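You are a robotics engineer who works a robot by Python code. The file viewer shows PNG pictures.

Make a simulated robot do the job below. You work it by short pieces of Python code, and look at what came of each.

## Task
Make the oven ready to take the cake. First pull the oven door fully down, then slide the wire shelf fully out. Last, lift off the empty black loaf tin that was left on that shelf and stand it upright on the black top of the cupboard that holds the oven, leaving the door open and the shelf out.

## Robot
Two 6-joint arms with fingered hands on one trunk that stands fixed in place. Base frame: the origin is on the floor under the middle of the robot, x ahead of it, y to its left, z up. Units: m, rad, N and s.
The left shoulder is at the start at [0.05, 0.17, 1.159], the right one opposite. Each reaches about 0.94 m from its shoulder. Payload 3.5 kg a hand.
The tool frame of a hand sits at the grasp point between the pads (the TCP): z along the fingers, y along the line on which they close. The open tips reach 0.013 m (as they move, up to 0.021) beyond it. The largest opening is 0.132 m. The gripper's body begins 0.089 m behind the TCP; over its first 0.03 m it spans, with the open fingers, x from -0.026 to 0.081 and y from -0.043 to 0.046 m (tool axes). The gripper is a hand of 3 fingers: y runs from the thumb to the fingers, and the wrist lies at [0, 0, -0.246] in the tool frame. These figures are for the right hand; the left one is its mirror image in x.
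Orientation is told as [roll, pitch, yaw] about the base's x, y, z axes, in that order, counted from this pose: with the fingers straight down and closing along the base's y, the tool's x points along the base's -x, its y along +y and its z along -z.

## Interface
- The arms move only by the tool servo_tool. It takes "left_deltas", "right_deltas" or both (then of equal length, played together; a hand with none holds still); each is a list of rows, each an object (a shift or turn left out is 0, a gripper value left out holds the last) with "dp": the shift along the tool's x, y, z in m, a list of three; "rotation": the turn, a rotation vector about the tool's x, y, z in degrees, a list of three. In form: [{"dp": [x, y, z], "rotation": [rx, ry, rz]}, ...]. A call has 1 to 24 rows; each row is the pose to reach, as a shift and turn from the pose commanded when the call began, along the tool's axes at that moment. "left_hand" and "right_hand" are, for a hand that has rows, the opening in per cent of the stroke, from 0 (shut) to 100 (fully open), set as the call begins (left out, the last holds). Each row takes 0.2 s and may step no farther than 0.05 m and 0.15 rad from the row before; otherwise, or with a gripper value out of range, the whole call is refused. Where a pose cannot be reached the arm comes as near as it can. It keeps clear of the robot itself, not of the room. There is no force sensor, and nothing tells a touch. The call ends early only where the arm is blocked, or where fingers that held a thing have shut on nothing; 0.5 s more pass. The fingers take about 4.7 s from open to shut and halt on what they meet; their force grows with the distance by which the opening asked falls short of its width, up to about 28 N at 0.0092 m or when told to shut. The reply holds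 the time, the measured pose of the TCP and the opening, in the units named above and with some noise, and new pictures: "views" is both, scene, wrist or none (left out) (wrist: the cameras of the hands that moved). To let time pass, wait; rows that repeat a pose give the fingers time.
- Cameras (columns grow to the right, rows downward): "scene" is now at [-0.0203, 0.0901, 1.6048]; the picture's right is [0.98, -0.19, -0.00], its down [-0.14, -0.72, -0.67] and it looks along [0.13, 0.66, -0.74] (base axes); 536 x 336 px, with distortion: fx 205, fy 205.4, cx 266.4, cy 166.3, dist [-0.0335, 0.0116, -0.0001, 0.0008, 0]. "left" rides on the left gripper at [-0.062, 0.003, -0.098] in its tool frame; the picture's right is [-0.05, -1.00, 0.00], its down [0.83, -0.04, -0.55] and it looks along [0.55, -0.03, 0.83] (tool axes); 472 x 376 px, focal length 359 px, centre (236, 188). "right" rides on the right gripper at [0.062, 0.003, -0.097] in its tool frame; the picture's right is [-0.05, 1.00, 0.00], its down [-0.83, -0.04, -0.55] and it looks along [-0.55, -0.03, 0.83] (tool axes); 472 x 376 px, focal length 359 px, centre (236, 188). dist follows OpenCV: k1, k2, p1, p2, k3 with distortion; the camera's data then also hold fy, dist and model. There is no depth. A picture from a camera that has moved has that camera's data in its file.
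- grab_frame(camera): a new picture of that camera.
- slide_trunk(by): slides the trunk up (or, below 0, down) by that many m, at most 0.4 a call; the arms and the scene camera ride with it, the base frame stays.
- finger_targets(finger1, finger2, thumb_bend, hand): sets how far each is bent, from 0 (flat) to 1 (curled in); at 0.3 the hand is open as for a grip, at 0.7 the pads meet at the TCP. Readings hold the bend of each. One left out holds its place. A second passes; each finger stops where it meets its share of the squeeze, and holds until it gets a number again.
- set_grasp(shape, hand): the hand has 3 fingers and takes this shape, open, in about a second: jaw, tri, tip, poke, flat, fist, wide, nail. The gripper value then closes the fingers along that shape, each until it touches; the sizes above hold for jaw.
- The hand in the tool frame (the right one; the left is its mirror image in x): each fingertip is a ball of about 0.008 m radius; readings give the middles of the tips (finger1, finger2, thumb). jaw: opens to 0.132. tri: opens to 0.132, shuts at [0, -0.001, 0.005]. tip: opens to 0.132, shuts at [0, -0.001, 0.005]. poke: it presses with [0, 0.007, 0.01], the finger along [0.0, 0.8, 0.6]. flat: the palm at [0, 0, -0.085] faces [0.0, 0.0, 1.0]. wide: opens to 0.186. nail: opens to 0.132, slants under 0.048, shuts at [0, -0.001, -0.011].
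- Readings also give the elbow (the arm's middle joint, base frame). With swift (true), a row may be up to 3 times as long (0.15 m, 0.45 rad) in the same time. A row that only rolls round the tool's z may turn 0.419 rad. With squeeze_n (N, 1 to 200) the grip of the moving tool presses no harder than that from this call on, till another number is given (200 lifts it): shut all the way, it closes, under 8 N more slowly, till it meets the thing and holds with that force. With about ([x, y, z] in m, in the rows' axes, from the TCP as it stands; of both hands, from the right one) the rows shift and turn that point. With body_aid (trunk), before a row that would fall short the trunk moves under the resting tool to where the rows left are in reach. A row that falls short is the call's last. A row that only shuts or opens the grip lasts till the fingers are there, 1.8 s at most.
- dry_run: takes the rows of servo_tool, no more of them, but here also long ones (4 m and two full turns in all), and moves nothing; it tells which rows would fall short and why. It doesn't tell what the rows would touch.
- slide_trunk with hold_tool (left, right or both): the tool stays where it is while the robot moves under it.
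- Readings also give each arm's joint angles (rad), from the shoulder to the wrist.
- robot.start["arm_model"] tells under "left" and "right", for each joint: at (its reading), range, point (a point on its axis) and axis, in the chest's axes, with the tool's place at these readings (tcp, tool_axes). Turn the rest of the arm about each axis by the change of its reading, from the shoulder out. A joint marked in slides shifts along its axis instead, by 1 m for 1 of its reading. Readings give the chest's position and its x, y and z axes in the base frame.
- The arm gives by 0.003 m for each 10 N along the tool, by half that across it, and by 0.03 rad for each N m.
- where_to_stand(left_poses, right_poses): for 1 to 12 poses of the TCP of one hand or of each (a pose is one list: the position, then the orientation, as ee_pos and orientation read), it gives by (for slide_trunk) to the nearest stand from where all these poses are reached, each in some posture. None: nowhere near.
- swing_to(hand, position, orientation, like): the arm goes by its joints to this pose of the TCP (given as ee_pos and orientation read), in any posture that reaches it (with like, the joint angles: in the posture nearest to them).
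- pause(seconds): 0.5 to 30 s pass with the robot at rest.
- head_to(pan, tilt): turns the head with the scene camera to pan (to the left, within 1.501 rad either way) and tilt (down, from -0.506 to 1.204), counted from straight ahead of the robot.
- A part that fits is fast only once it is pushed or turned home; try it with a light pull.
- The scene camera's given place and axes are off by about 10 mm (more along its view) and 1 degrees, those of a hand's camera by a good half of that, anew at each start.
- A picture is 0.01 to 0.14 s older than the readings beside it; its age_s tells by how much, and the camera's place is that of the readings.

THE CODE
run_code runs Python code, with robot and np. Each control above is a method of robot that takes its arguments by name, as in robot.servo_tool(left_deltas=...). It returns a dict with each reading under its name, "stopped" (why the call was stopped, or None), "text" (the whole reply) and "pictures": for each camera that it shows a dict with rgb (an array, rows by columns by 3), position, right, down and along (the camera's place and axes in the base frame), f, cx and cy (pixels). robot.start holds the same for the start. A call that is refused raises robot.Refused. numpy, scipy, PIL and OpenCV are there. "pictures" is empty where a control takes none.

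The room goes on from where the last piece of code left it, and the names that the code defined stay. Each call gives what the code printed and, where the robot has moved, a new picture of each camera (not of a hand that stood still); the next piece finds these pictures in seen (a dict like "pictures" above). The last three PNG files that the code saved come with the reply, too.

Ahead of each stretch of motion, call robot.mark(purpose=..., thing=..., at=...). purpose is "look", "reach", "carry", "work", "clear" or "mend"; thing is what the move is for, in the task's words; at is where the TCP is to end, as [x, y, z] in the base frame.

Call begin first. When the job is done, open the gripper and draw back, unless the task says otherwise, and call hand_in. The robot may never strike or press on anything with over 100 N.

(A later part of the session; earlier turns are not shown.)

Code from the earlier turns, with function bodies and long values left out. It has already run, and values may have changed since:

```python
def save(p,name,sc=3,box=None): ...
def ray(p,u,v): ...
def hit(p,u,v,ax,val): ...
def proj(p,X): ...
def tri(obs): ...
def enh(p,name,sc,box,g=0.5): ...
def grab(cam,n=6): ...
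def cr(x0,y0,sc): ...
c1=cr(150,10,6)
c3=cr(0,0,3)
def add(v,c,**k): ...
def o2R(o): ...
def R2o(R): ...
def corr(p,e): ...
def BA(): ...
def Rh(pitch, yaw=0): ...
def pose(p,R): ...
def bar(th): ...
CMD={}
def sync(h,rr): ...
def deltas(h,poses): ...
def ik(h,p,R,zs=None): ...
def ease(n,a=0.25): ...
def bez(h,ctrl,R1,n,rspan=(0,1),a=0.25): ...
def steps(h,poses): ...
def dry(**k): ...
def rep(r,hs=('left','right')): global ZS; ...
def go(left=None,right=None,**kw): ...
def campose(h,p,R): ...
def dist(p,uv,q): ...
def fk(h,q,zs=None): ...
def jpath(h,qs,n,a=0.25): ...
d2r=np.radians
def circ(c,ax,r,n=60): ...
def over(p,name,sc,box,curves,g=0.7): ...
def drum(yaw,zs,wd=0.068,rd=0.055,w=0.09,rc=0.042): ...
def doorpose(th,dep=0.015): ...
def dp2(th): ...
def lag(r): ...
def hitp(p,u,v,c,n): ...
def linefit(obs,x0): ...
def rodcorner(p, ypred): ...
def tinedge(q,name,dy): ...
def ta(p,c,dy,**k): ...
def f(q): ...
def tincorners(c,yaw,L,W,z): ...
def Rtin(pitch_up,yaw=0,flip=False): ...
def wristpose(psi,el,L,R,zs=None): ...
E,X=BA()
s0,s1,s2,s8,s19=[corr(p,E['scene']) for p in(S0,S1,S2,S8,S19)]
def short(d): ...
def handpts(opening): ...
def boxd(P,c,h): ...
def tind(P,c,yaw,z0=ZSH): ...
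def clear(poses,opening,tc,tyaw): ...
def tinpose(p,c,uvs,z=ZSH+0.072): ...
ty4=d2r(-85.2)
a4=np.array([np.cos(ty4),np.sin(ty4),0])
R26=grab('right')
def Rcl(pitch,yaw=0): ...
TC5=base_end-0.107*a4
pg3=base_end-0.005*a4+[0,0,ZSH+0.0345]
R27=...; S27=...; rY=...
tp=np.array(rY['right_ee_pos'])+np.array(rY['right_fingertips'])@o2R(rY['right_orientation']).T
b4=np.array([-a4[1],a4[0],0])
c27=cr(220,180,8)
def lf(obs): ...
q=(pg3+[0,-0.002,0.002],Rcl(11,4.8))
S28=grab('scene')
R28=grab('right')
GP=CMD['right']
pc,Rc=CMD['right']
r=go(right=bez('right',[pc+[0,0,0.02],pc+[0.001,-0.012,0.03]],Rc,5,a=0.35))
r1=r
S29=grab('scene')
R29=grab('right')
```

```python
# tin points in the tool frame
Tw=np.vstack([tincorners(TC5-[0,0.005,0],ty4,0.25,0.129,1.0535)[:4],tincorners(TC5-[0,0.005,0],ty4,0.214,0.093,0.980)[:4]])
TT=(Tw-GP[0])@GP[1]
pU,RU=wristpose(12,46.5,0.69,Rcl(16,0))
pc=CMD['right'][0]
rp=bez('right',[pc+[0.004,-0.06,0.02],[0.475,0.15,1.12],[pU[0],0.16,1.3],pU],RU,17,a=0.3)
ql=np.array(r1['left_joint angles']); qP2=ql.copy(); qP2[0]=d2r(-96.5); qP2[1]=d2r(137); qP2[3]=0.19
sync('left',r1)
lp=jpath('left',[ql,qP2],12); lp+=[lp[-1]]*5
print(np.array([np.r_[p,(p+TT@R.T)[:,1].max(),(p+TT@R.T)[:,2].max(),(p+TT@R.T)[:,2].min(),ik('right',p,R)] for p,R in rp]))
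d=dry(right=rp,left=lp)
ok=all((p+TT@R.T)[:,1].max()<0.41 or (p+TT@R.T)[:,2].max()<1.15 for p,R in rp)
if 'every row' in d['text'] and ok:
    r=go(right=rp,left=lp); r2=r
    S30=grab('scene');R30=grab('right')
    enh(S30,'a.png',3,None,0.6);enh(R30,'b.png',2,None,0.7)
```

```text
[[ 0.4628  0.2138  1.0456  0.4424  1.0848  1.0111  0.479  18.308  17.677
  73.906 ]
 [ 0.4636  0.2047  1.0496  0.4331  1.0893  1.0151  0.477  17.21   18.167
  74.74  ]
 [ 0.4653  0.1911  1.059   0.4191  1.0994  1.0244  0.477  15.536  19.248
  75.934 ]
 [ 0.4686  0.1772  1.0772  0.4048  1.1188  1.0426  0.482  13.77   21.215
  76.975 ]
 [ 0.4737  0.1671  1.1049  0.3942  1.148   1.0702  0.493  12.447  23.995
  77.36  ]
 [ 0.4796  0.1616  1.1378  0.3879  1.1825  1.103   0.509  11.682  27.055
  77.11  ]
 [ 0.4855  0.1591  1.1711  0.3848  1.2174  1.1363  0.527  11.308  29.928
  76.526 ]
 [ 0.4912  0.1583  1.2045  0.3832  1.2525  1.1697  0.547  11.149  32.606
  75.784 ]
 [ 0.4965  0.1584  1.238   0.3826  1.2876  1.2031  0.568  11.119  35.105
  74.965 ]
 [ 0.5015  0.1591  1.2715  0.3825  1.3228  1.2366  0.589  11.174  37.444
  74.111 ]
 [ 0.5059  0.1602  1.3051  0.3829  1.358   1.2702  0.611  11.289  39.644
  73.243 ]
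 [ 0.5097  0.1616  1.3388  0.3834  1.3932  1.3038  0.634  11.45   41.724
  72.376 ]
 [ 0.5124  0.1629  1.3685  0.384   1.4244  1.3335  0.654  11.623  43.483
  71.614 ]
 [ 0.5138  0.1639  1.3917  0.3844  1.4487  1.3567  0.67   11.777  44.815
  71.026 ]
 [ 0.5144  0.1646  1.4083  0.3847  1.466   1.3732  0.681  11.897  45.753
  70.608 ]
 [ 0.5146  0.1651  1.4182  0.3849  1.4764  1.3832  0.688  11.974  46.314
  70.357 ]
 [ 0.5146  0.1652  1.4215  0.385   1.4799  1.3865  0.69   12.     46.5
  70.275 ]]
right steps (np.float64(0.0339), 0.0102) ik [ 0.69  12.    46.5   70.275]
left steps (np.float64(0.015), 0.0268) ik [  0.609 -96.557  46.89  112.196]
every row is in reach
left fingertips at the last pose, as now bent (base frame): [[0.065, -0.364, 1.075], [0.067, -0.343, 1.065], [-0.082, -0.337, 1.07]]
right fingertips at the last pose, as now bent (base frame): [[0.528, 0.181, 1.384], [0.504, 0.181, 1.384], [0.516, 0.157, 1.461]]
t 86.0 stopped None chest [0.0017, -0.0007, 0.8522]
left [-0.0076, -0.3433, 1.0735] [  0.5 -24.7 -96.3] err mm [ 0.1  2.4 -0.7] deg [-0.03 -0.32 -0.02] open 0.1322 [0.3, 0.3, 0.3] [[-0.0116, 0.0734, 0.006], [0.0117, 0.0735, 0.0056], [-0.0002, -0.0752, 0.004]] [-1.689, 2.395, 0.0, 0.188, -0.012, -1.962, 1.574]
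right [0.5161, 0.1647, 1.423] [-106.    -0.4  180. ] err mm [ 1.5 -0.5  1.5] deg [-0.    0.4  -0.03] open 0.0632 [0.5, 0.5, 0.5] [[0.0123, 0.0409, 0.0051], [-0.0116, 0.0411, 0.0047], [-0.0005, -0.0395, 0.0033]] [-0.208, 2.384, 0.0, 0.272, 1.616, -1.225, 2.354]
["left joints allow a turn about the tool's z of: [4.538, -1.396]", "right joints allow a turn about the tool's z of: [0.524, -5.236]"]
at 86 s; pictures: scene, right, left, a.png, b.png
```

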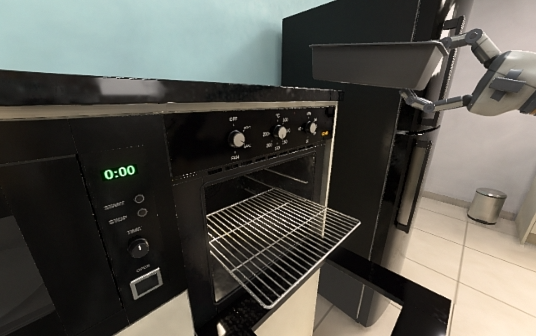

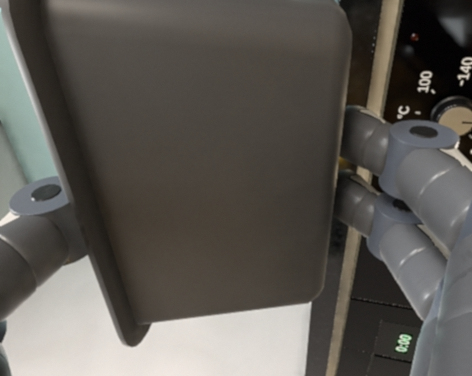

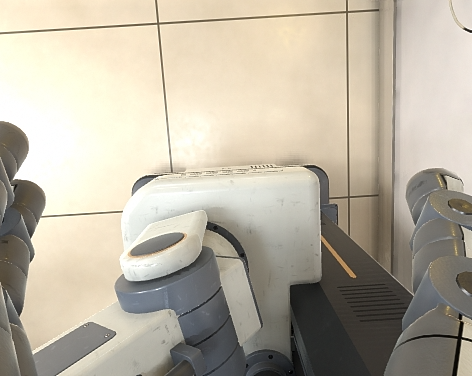

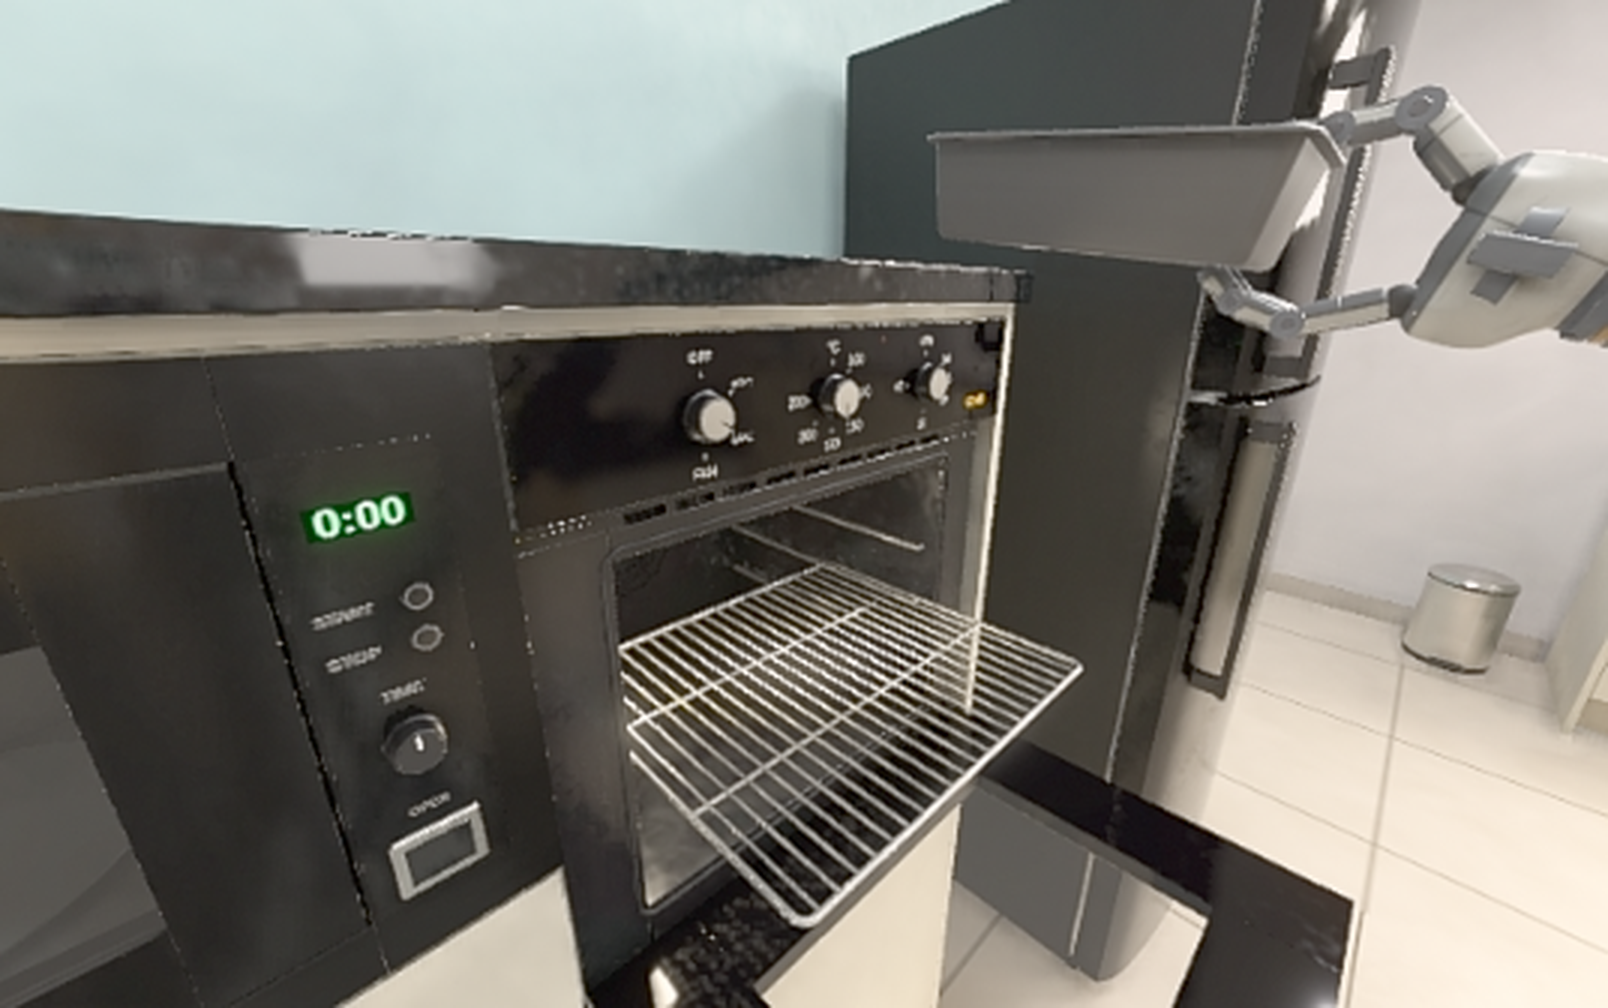

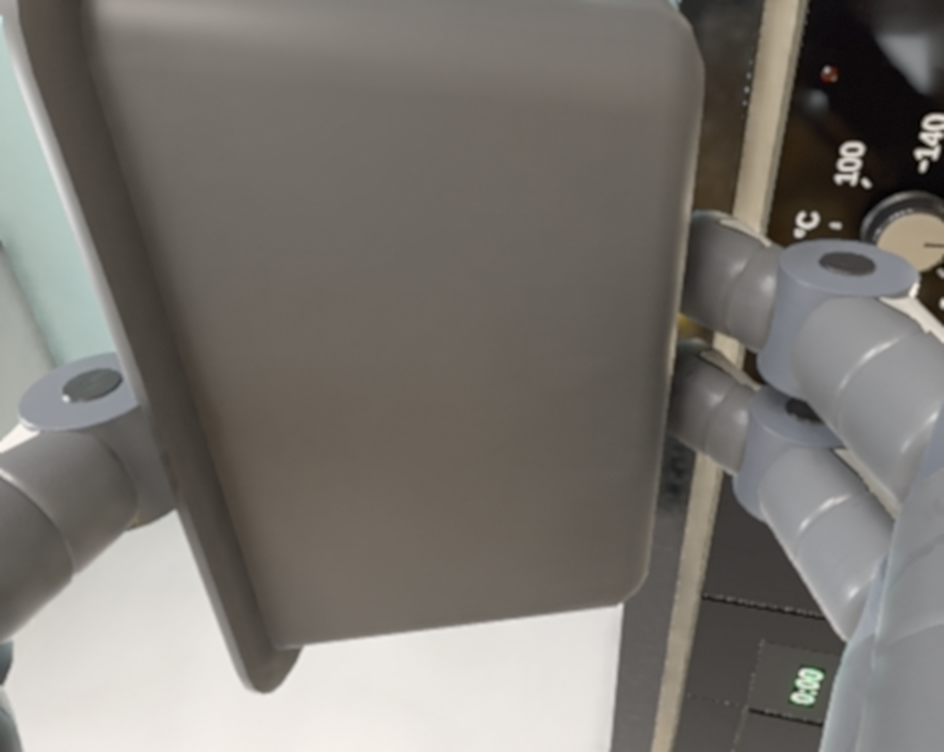

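```python
s30=corr(S30,E['scene'])
print('base',[hit(s30,*c3(*uv),0,0.516-0.045) for uv in[(960,240),(1240,269)]],'rim',[hit(s30,*c3(*uv),0,0.516-0.0645) for uv in[(945,131),(1300,121)]],'door',hit(s30,*c3(1354,901),0,0.7415))
r=robot.slide_trunk(by=0.021); dz=r['chest position'][2]-r2['chest position'][2]
for h in CMD: CMD[h]=(CMD[h][0]+[0,0,0.021],CMD[h][1])
rep(r); r3_=r
S31=grab('scene');R31=grab('right'); s31=corr(S31,E['scene'])
p,R=CMD['right']; W=p+TT@R.T
over(s31,'a.png',6,(270,10,536,130),[W[[0,1,2,3,0]],W[[4,5,6,7,4]],[[0.3,0.437,1.396],[0.775,0.437,1.396]]],0.6)
dc=hit(s30,*c3(1354,901),0,0.7415); dc2=hit(s30,*c3(1030,742),0,0.7415)
over(s31,'b.png',8,(320,220,480,336),[[dc2,dc,dc-[0.1,0,0]]],0.6)
```

```text
base [array([0.471 , 0.3514, 1.4086]), array([0.471 , 0.1592, 1.3828])] rim [array([0.4515, 0.3586, 1.4827]), array([0.4515, 0.142 , 1.4532])] door [ 0.7415 -0.0008  0.7884]
t 87.0 stopped None chest [-0.0005, -0.0005, 0.8721]
left [-0.0074, -0.3434, 1.0945] [  0.5 -24.7 -96.3] err mm [ 0.3  2.3 -0.7] deg [-0.03 -0.32 -0.02] open 0.1322 [0.3, 0.3, 0.3] [[-0.0116, 0.0734, 0.006], [0.0117, 0.0735, 0.0056], [-0.0002, -0.0752, 0.004]] [-1.689, 2.395, 0.0, 0.188, -0.012, -1.963, 1.574]
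right [0.5166, 0.1642, 1.4424] [-106.    -0.4  180. ] err mm [ 2.  -1.  -0.1] deg [-0.    0.4  -0.03] open 0.0638 [0.5, 0.5, 0.5] [[0.0119, 0.0395, 0.0046], [-0.0119, 0.0407, 0.0052], [0.0, -0.0401, 0.0028]] [-0.208, 2.386, 0.0, 0.272, 1.616, -1.227, 2.354]
at 87 s; pictures: scene, right, left, a.png, b.png
```

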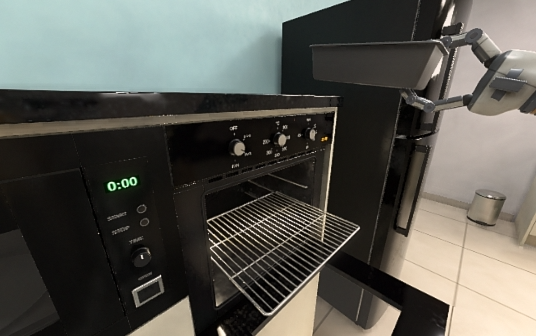

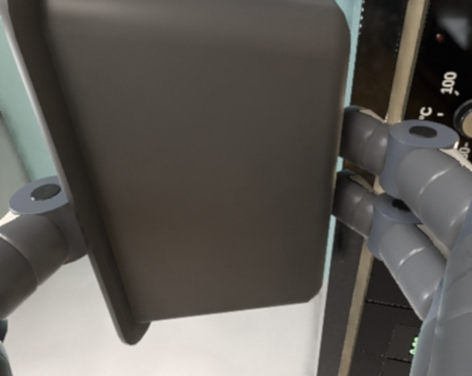

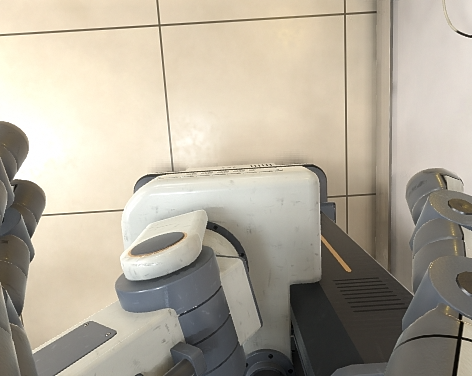

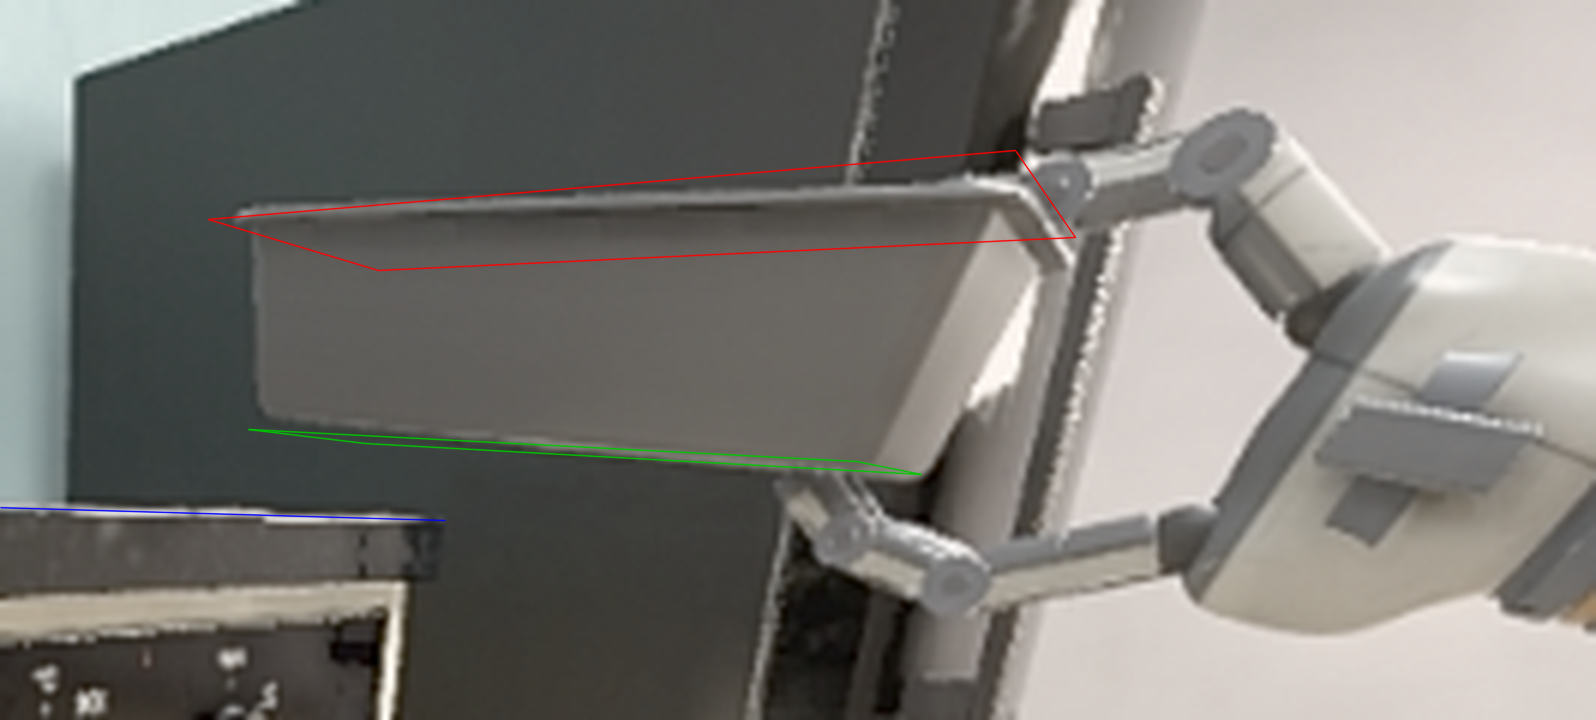

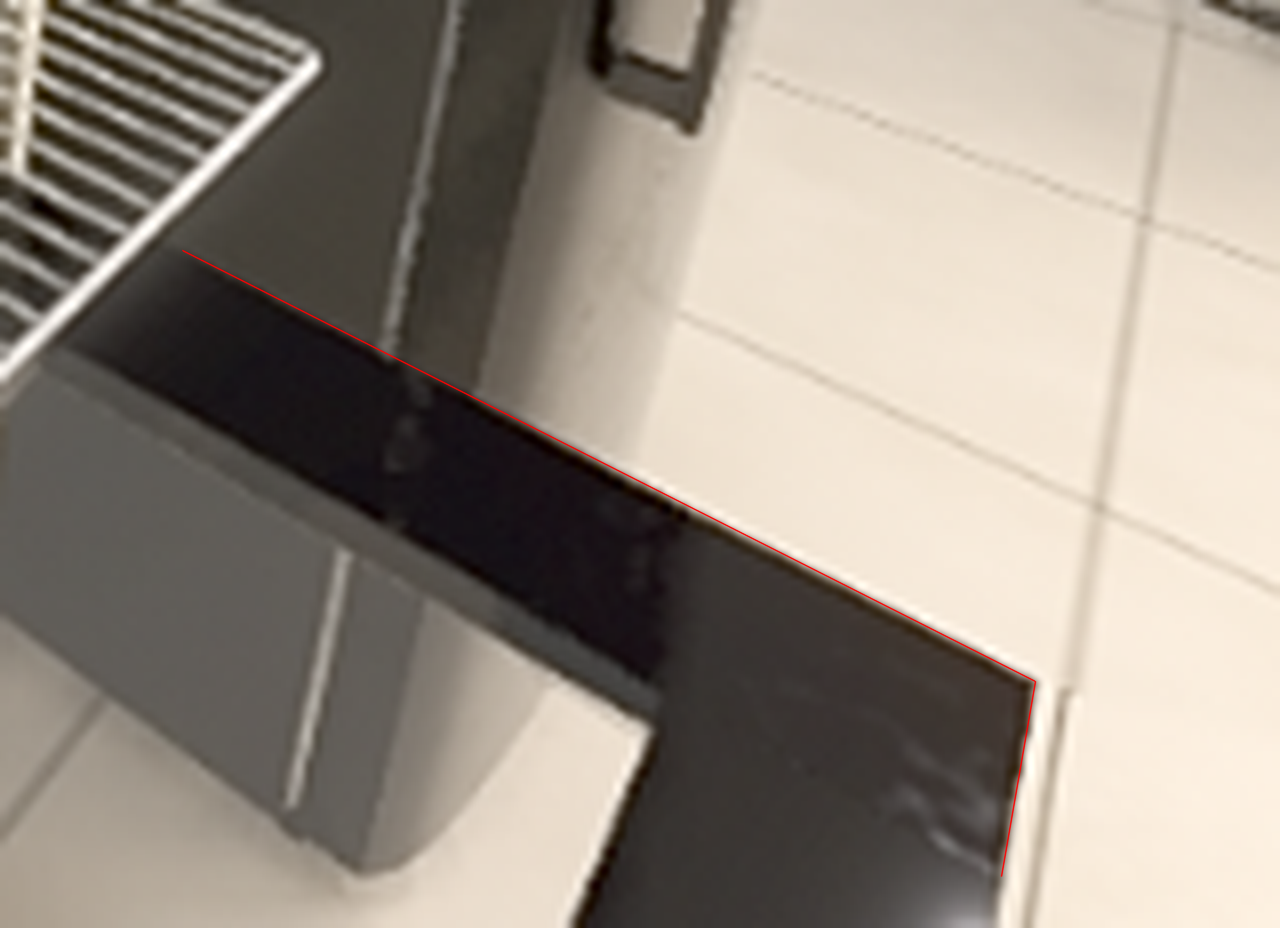

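```python
ZS=0.8738
def toppose(y,z,el=47.1,L=0.694,Rf=Rcl):
    zw=ZS+L*np.sin(d2r(el)); pt=np.degrees(np.arcsin((z-zw)/0.246)); yw=y-0.246*np.cos(d2r(pt))
    return wristpose(np.degrees(np.arcsin((yw+0.17)/(L*np.cos(d2r(el))))),el,L,Rf(pt,0))
ss=ease(14,0.35)
rp=[toppose(0.1652+(0.402-0.1652)*s,np.interp(s,[0,0.15,0.85,1],[1.4425,1.451,1.451,1.440]),np.interp(s,[0,0.2],[46.5,47.1]),np.interp(s,[0,0.2],[0.69,0.694])) for s in ss]
print(np.array([np.r_[p,ik('right',p,R)] for p,R in rp])); d=dry(right=rp)
if 'every row' in d['text']:
    robot.mark(purpose="carry",thing="loaf tin",at=[float(x) for x in toppose(0.407,1.432)[0]])
    r=go(right=rp); r4=r
    S32=grab('scene');R32=grab('right'); s32=corr(S32,E['scene'])
    over(s32,'a.png',8,(170,10,370,130),[[[0.2,0.437,1.396],[0.775,0.437,1.396]]],0.6)
    over(corr(R32,E['right']),'b.png',3,None,[[[0.2,0.437,1.396],[0.45,0.437,1.396]]],0.6)
```

```text
[[ 0.5138  0.1679  1.4431  0.69   12.352  46.534  69.933 ]
 [ 0.5115  0.1759  1.4451  0.691  13.373  46.635  69.129 ]
 [ 0.5074  0.1892  1.4482  0.692  15.088  46.803  67.784 ]
 [ 0.5009  0.2078  1.451   0.694  17.459  47.039  66.222 ]
 [ 0.4925  0.2316  1.451   0.694  20.503  47.1    64.289 ]
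 [ 0.4819  0.2577  1.451   0.694  23.912  47.1    61.977 ]
 [ 0.4694  0.2837  1.451   0.694  27.414  47.1    59.614 ]
 [ 0.4548  0.3097  1.451   0.694  31.031  47.1    57.192 ]
 [ 0.438   0.3357  1.451   0.694  34.791  47.1    54.703 ]
 [ 0.4203  0.3596  1.451   0.694  38.395  47.1    52.351 ]
 [ 0.4057  0.3782  1.4474  0.694  41.164  47.1    51.23  ]
 [ 0.3946  0.3914  1.4433  0.694  43.155  47.1    50.733 ]
 [ 0.3876  0.3994  1.4408  0.694  44.386  47.1    50.429 ]
 [ 0.3852  0.402   1.44    0.694  44.801  47.1    50.328 ]]
right steps (np.float64(0.031), 0.0173) ik [ 0.694 44.801 47.1   50.328]
every row is in reach
right fingertips at the last pose, as now bent (base frame): [[0.398, 0.416, 1.403], [0.374, 0.416, 1.403], [0.387, 0.396, 1.48]]
t 90.1 stopped None chest [-0.0007, -0.0002, 0.8721]
right [0.3881, 0.4016, 1.4395] [-103.6   -0.2  179.9] err mm [ 2.9 -0.4 -0.5] deg [-0.    0.23 -0.09] open 0.0638 [0.5, 0.5, 0.5] [[0.0119, 0.0395, 0.0046], [-0.0119, 0.0407, 0.0052], [0.0, -0.0401, 0.0028]] [-0.78, 2.395, 0.0, 0.276, 1.11, -0.878, 2.468]
["right joints allow a turn about the tool's z of: [0.524, -5.411]"]
at 90 s; pictures: scene, right, a.png, b.png
```

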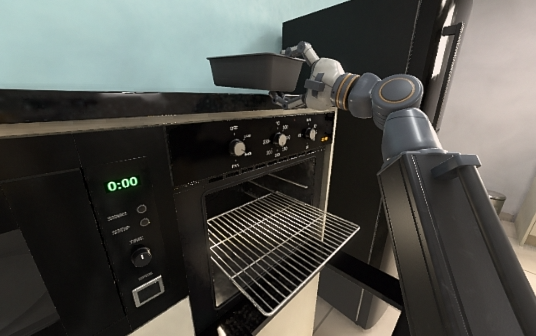

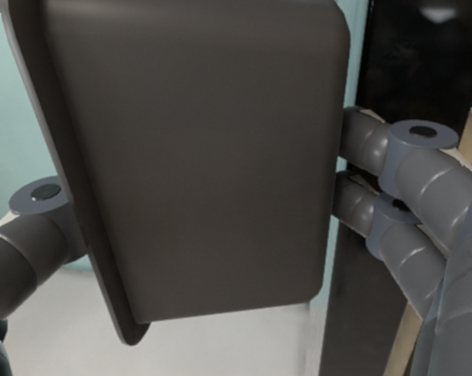

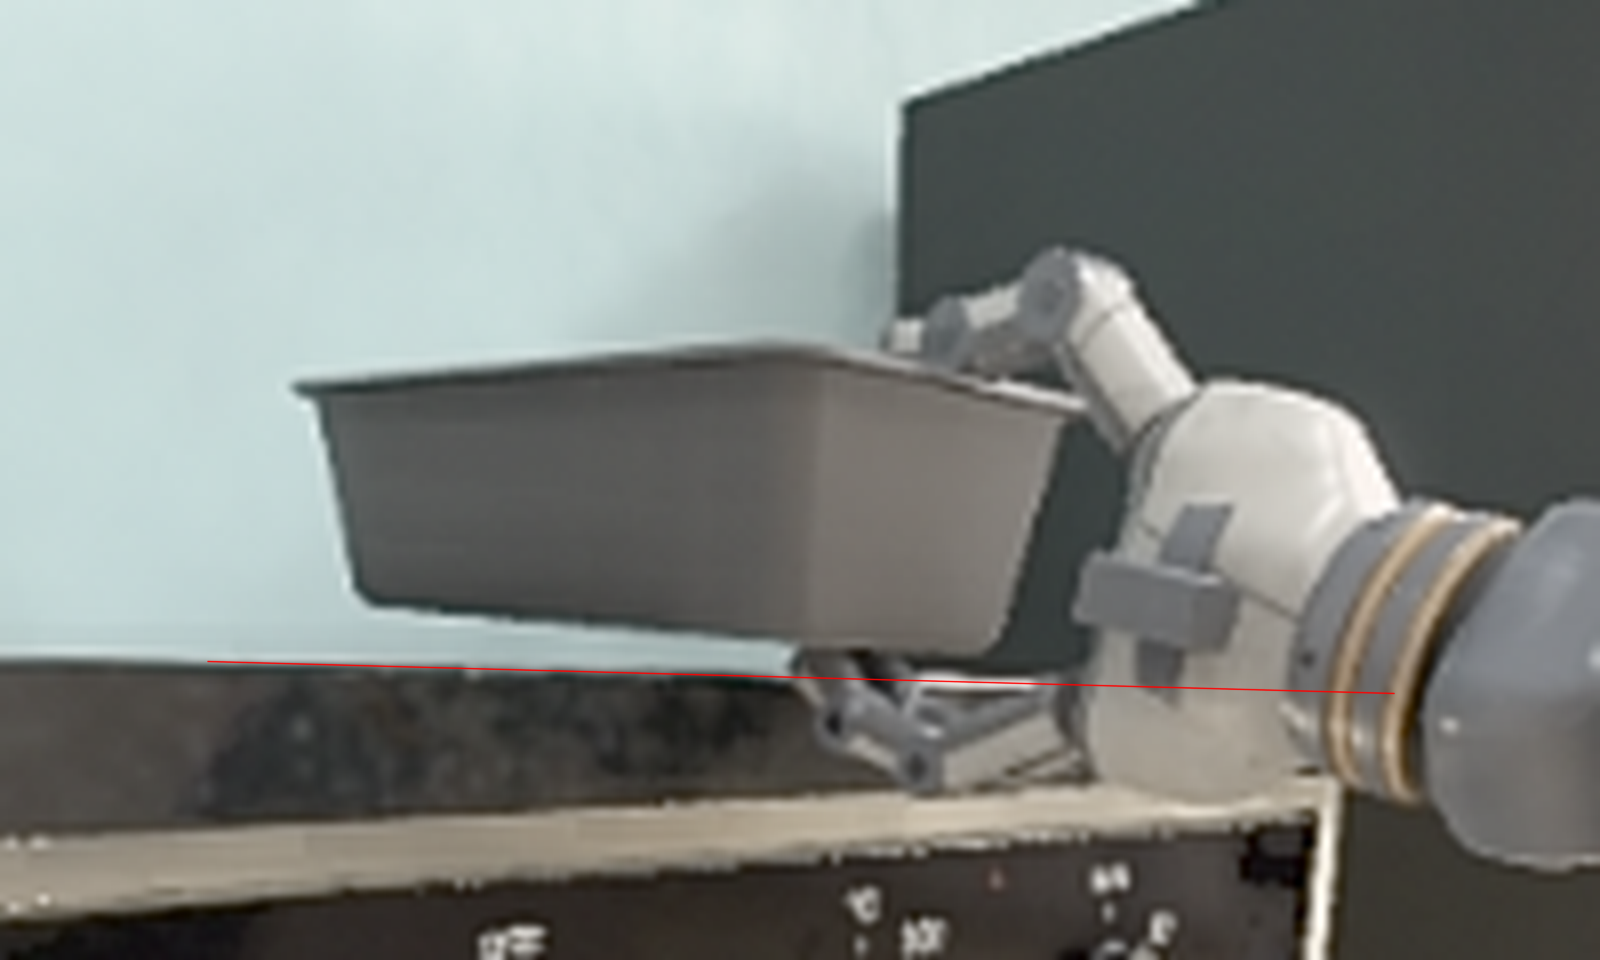

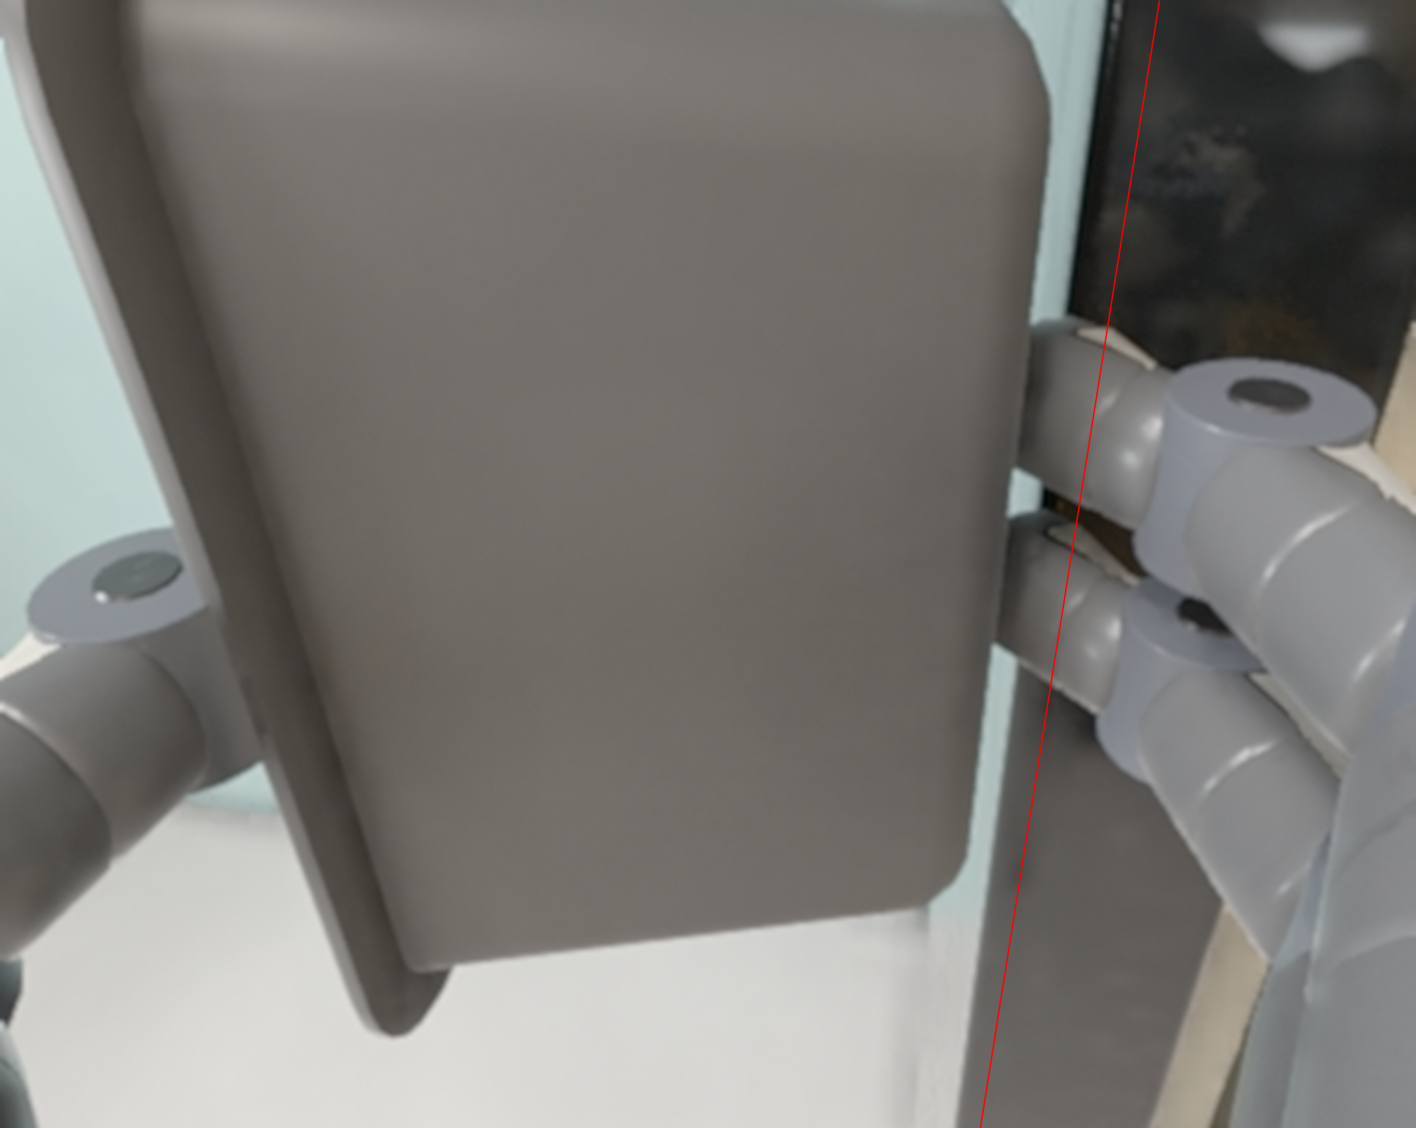

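```python
r32=corr(R32,E['right'])
print(hit(r32,*c3(1031,315),1,0.400),hit(r32,*c3(1067,315),1,0.437),linefit([(r32,c3(1067,315)),(r32,c3(985,900)),(corr(R31,E['right']),(351,80)),(corr(R30,E['right']),(310,330)),(s2,c1(460,495))],[0.437,1.396]))
rp=[toppose(0.402+0.005*s,1.440-0.009*s) for s in ease(3,0.35)]
r=go(right=rp); r5=r
S33=grab('scene');R33=grab('right'); s33=corr(S33,E['scene'])
enh(S33,'a.png',8,(170,10,370,130),0.6);enh(R33,'b.png',2,None,0.6)
```

```text
[0.4151 0.4    1.4069] [0.4013 0.437  1.4007] (array([0.4338, 1.4   ]), array([ 1. ,  1.4,  0.7, -2.6, -0.5]))
t 91.0 stopped None chest [-0.0007, -0.0003, 0.8721]
right [0.3841, 0.4067, 1.4333] [-101.8   -0.2  179.9] err mm [ 2.  -0.3  2.3] deg [ 0.15  0.23 -0.15] open 0.0637 [0.51, 0.5, 0.5] [[0.0119, 0.0395, 0.0046], [-0.0119, 0.0407, 0.0052], [0.0, -0.0401, 0.0028]] [-0.789, 2.395, 0.0, 0.276, 1.073, -0.897, 2.489]
["right joints allow a turn about the tool's z of: [0.524, -5.411]"]
at 91 s; pictures: scene, right, a.png, b.png
```

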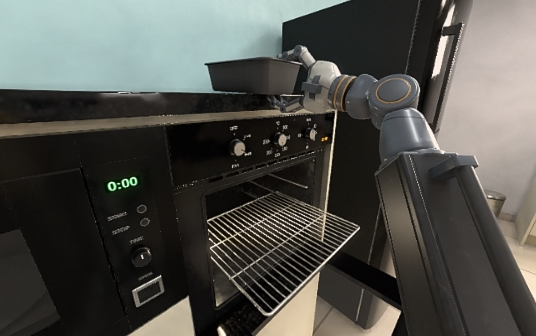

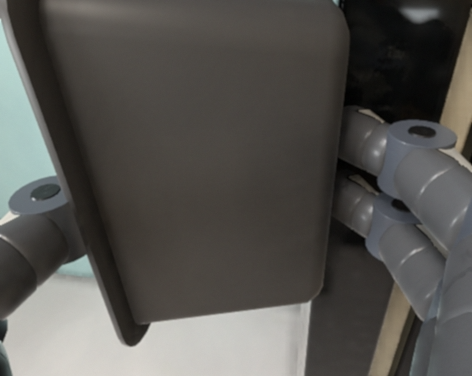

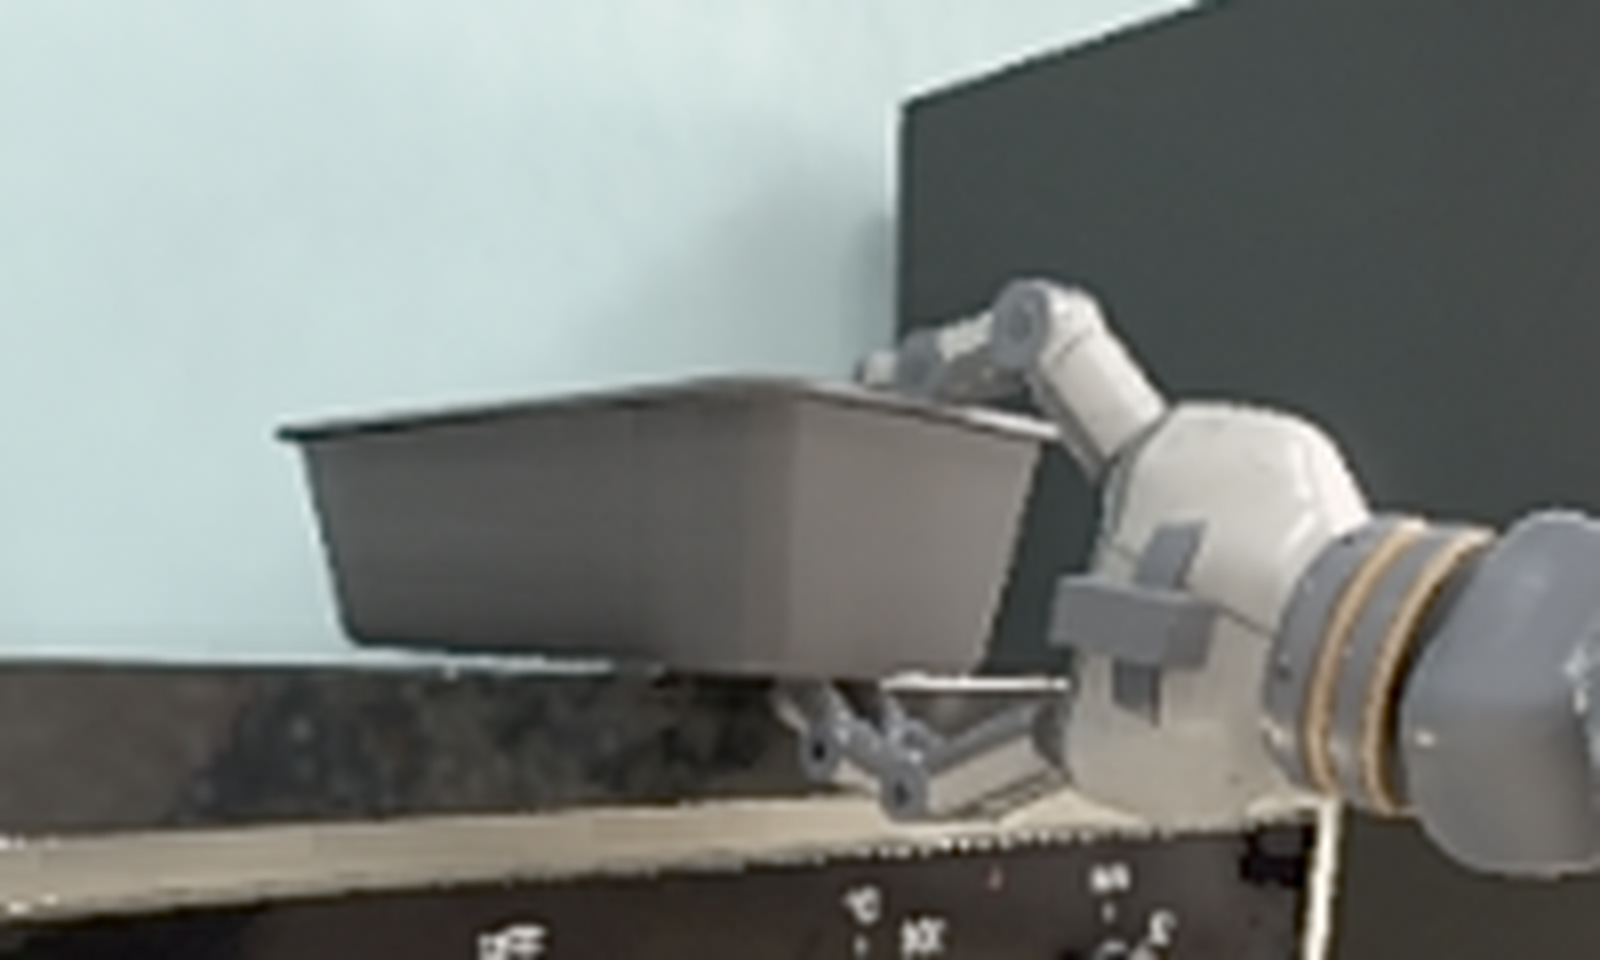

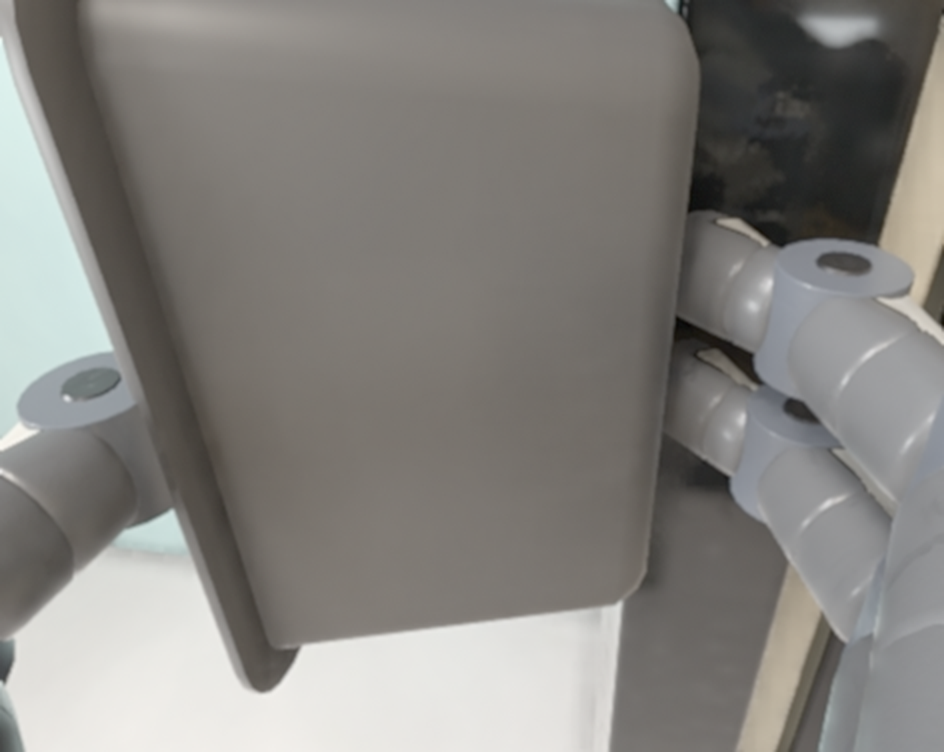

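```python
robot.mark(purpose="clear",thing="loaf tin",at=[float(x) for x in toppose(0.36,1.431)[0]])
pc,Rc=CMD['right']
r=go(right=[(pc-[0,0,0.0005],Rc)]*4+[(pc-[0,0.001,0.0005],Rc),(pc-[0,0.002,0.0005],Rc),(pc-[0,0.003,0.0005],Rc)],right_hand=56); r6=r
S34=grab('scene');R34=grab('right'); s34=corr(S34,E['scene'])
enh(S34,'a.png',8,(170,10,370,130),0.6);enh(R34,'b.png',2,None,0.6)
```

```text
t 94.0 stopped None chest [-0.0008, -0.0004, 0.8721]
right [0.3832, 0.4045, 1.4306] [-101.6   -0.2  179.8] err mm [1.1 0.5 0.1] deg [ 0.03  0.17 -0.21] open 0.1032 [0.38, 0.38, 0.39] [[0.0118, 0.0597, 0.005], [-0.0123, 0.0593, 0.0051], [0.0003, -0.0605, 0.0032]] [-0.787, 2.396, 0.0, 0.274, 1.07, -0.902, 2.492]
["right joints allow a turn about the tool's z of: [0.524, -5.411]"]
at 94 s; pictures: scene, right, a.png, b.png
```

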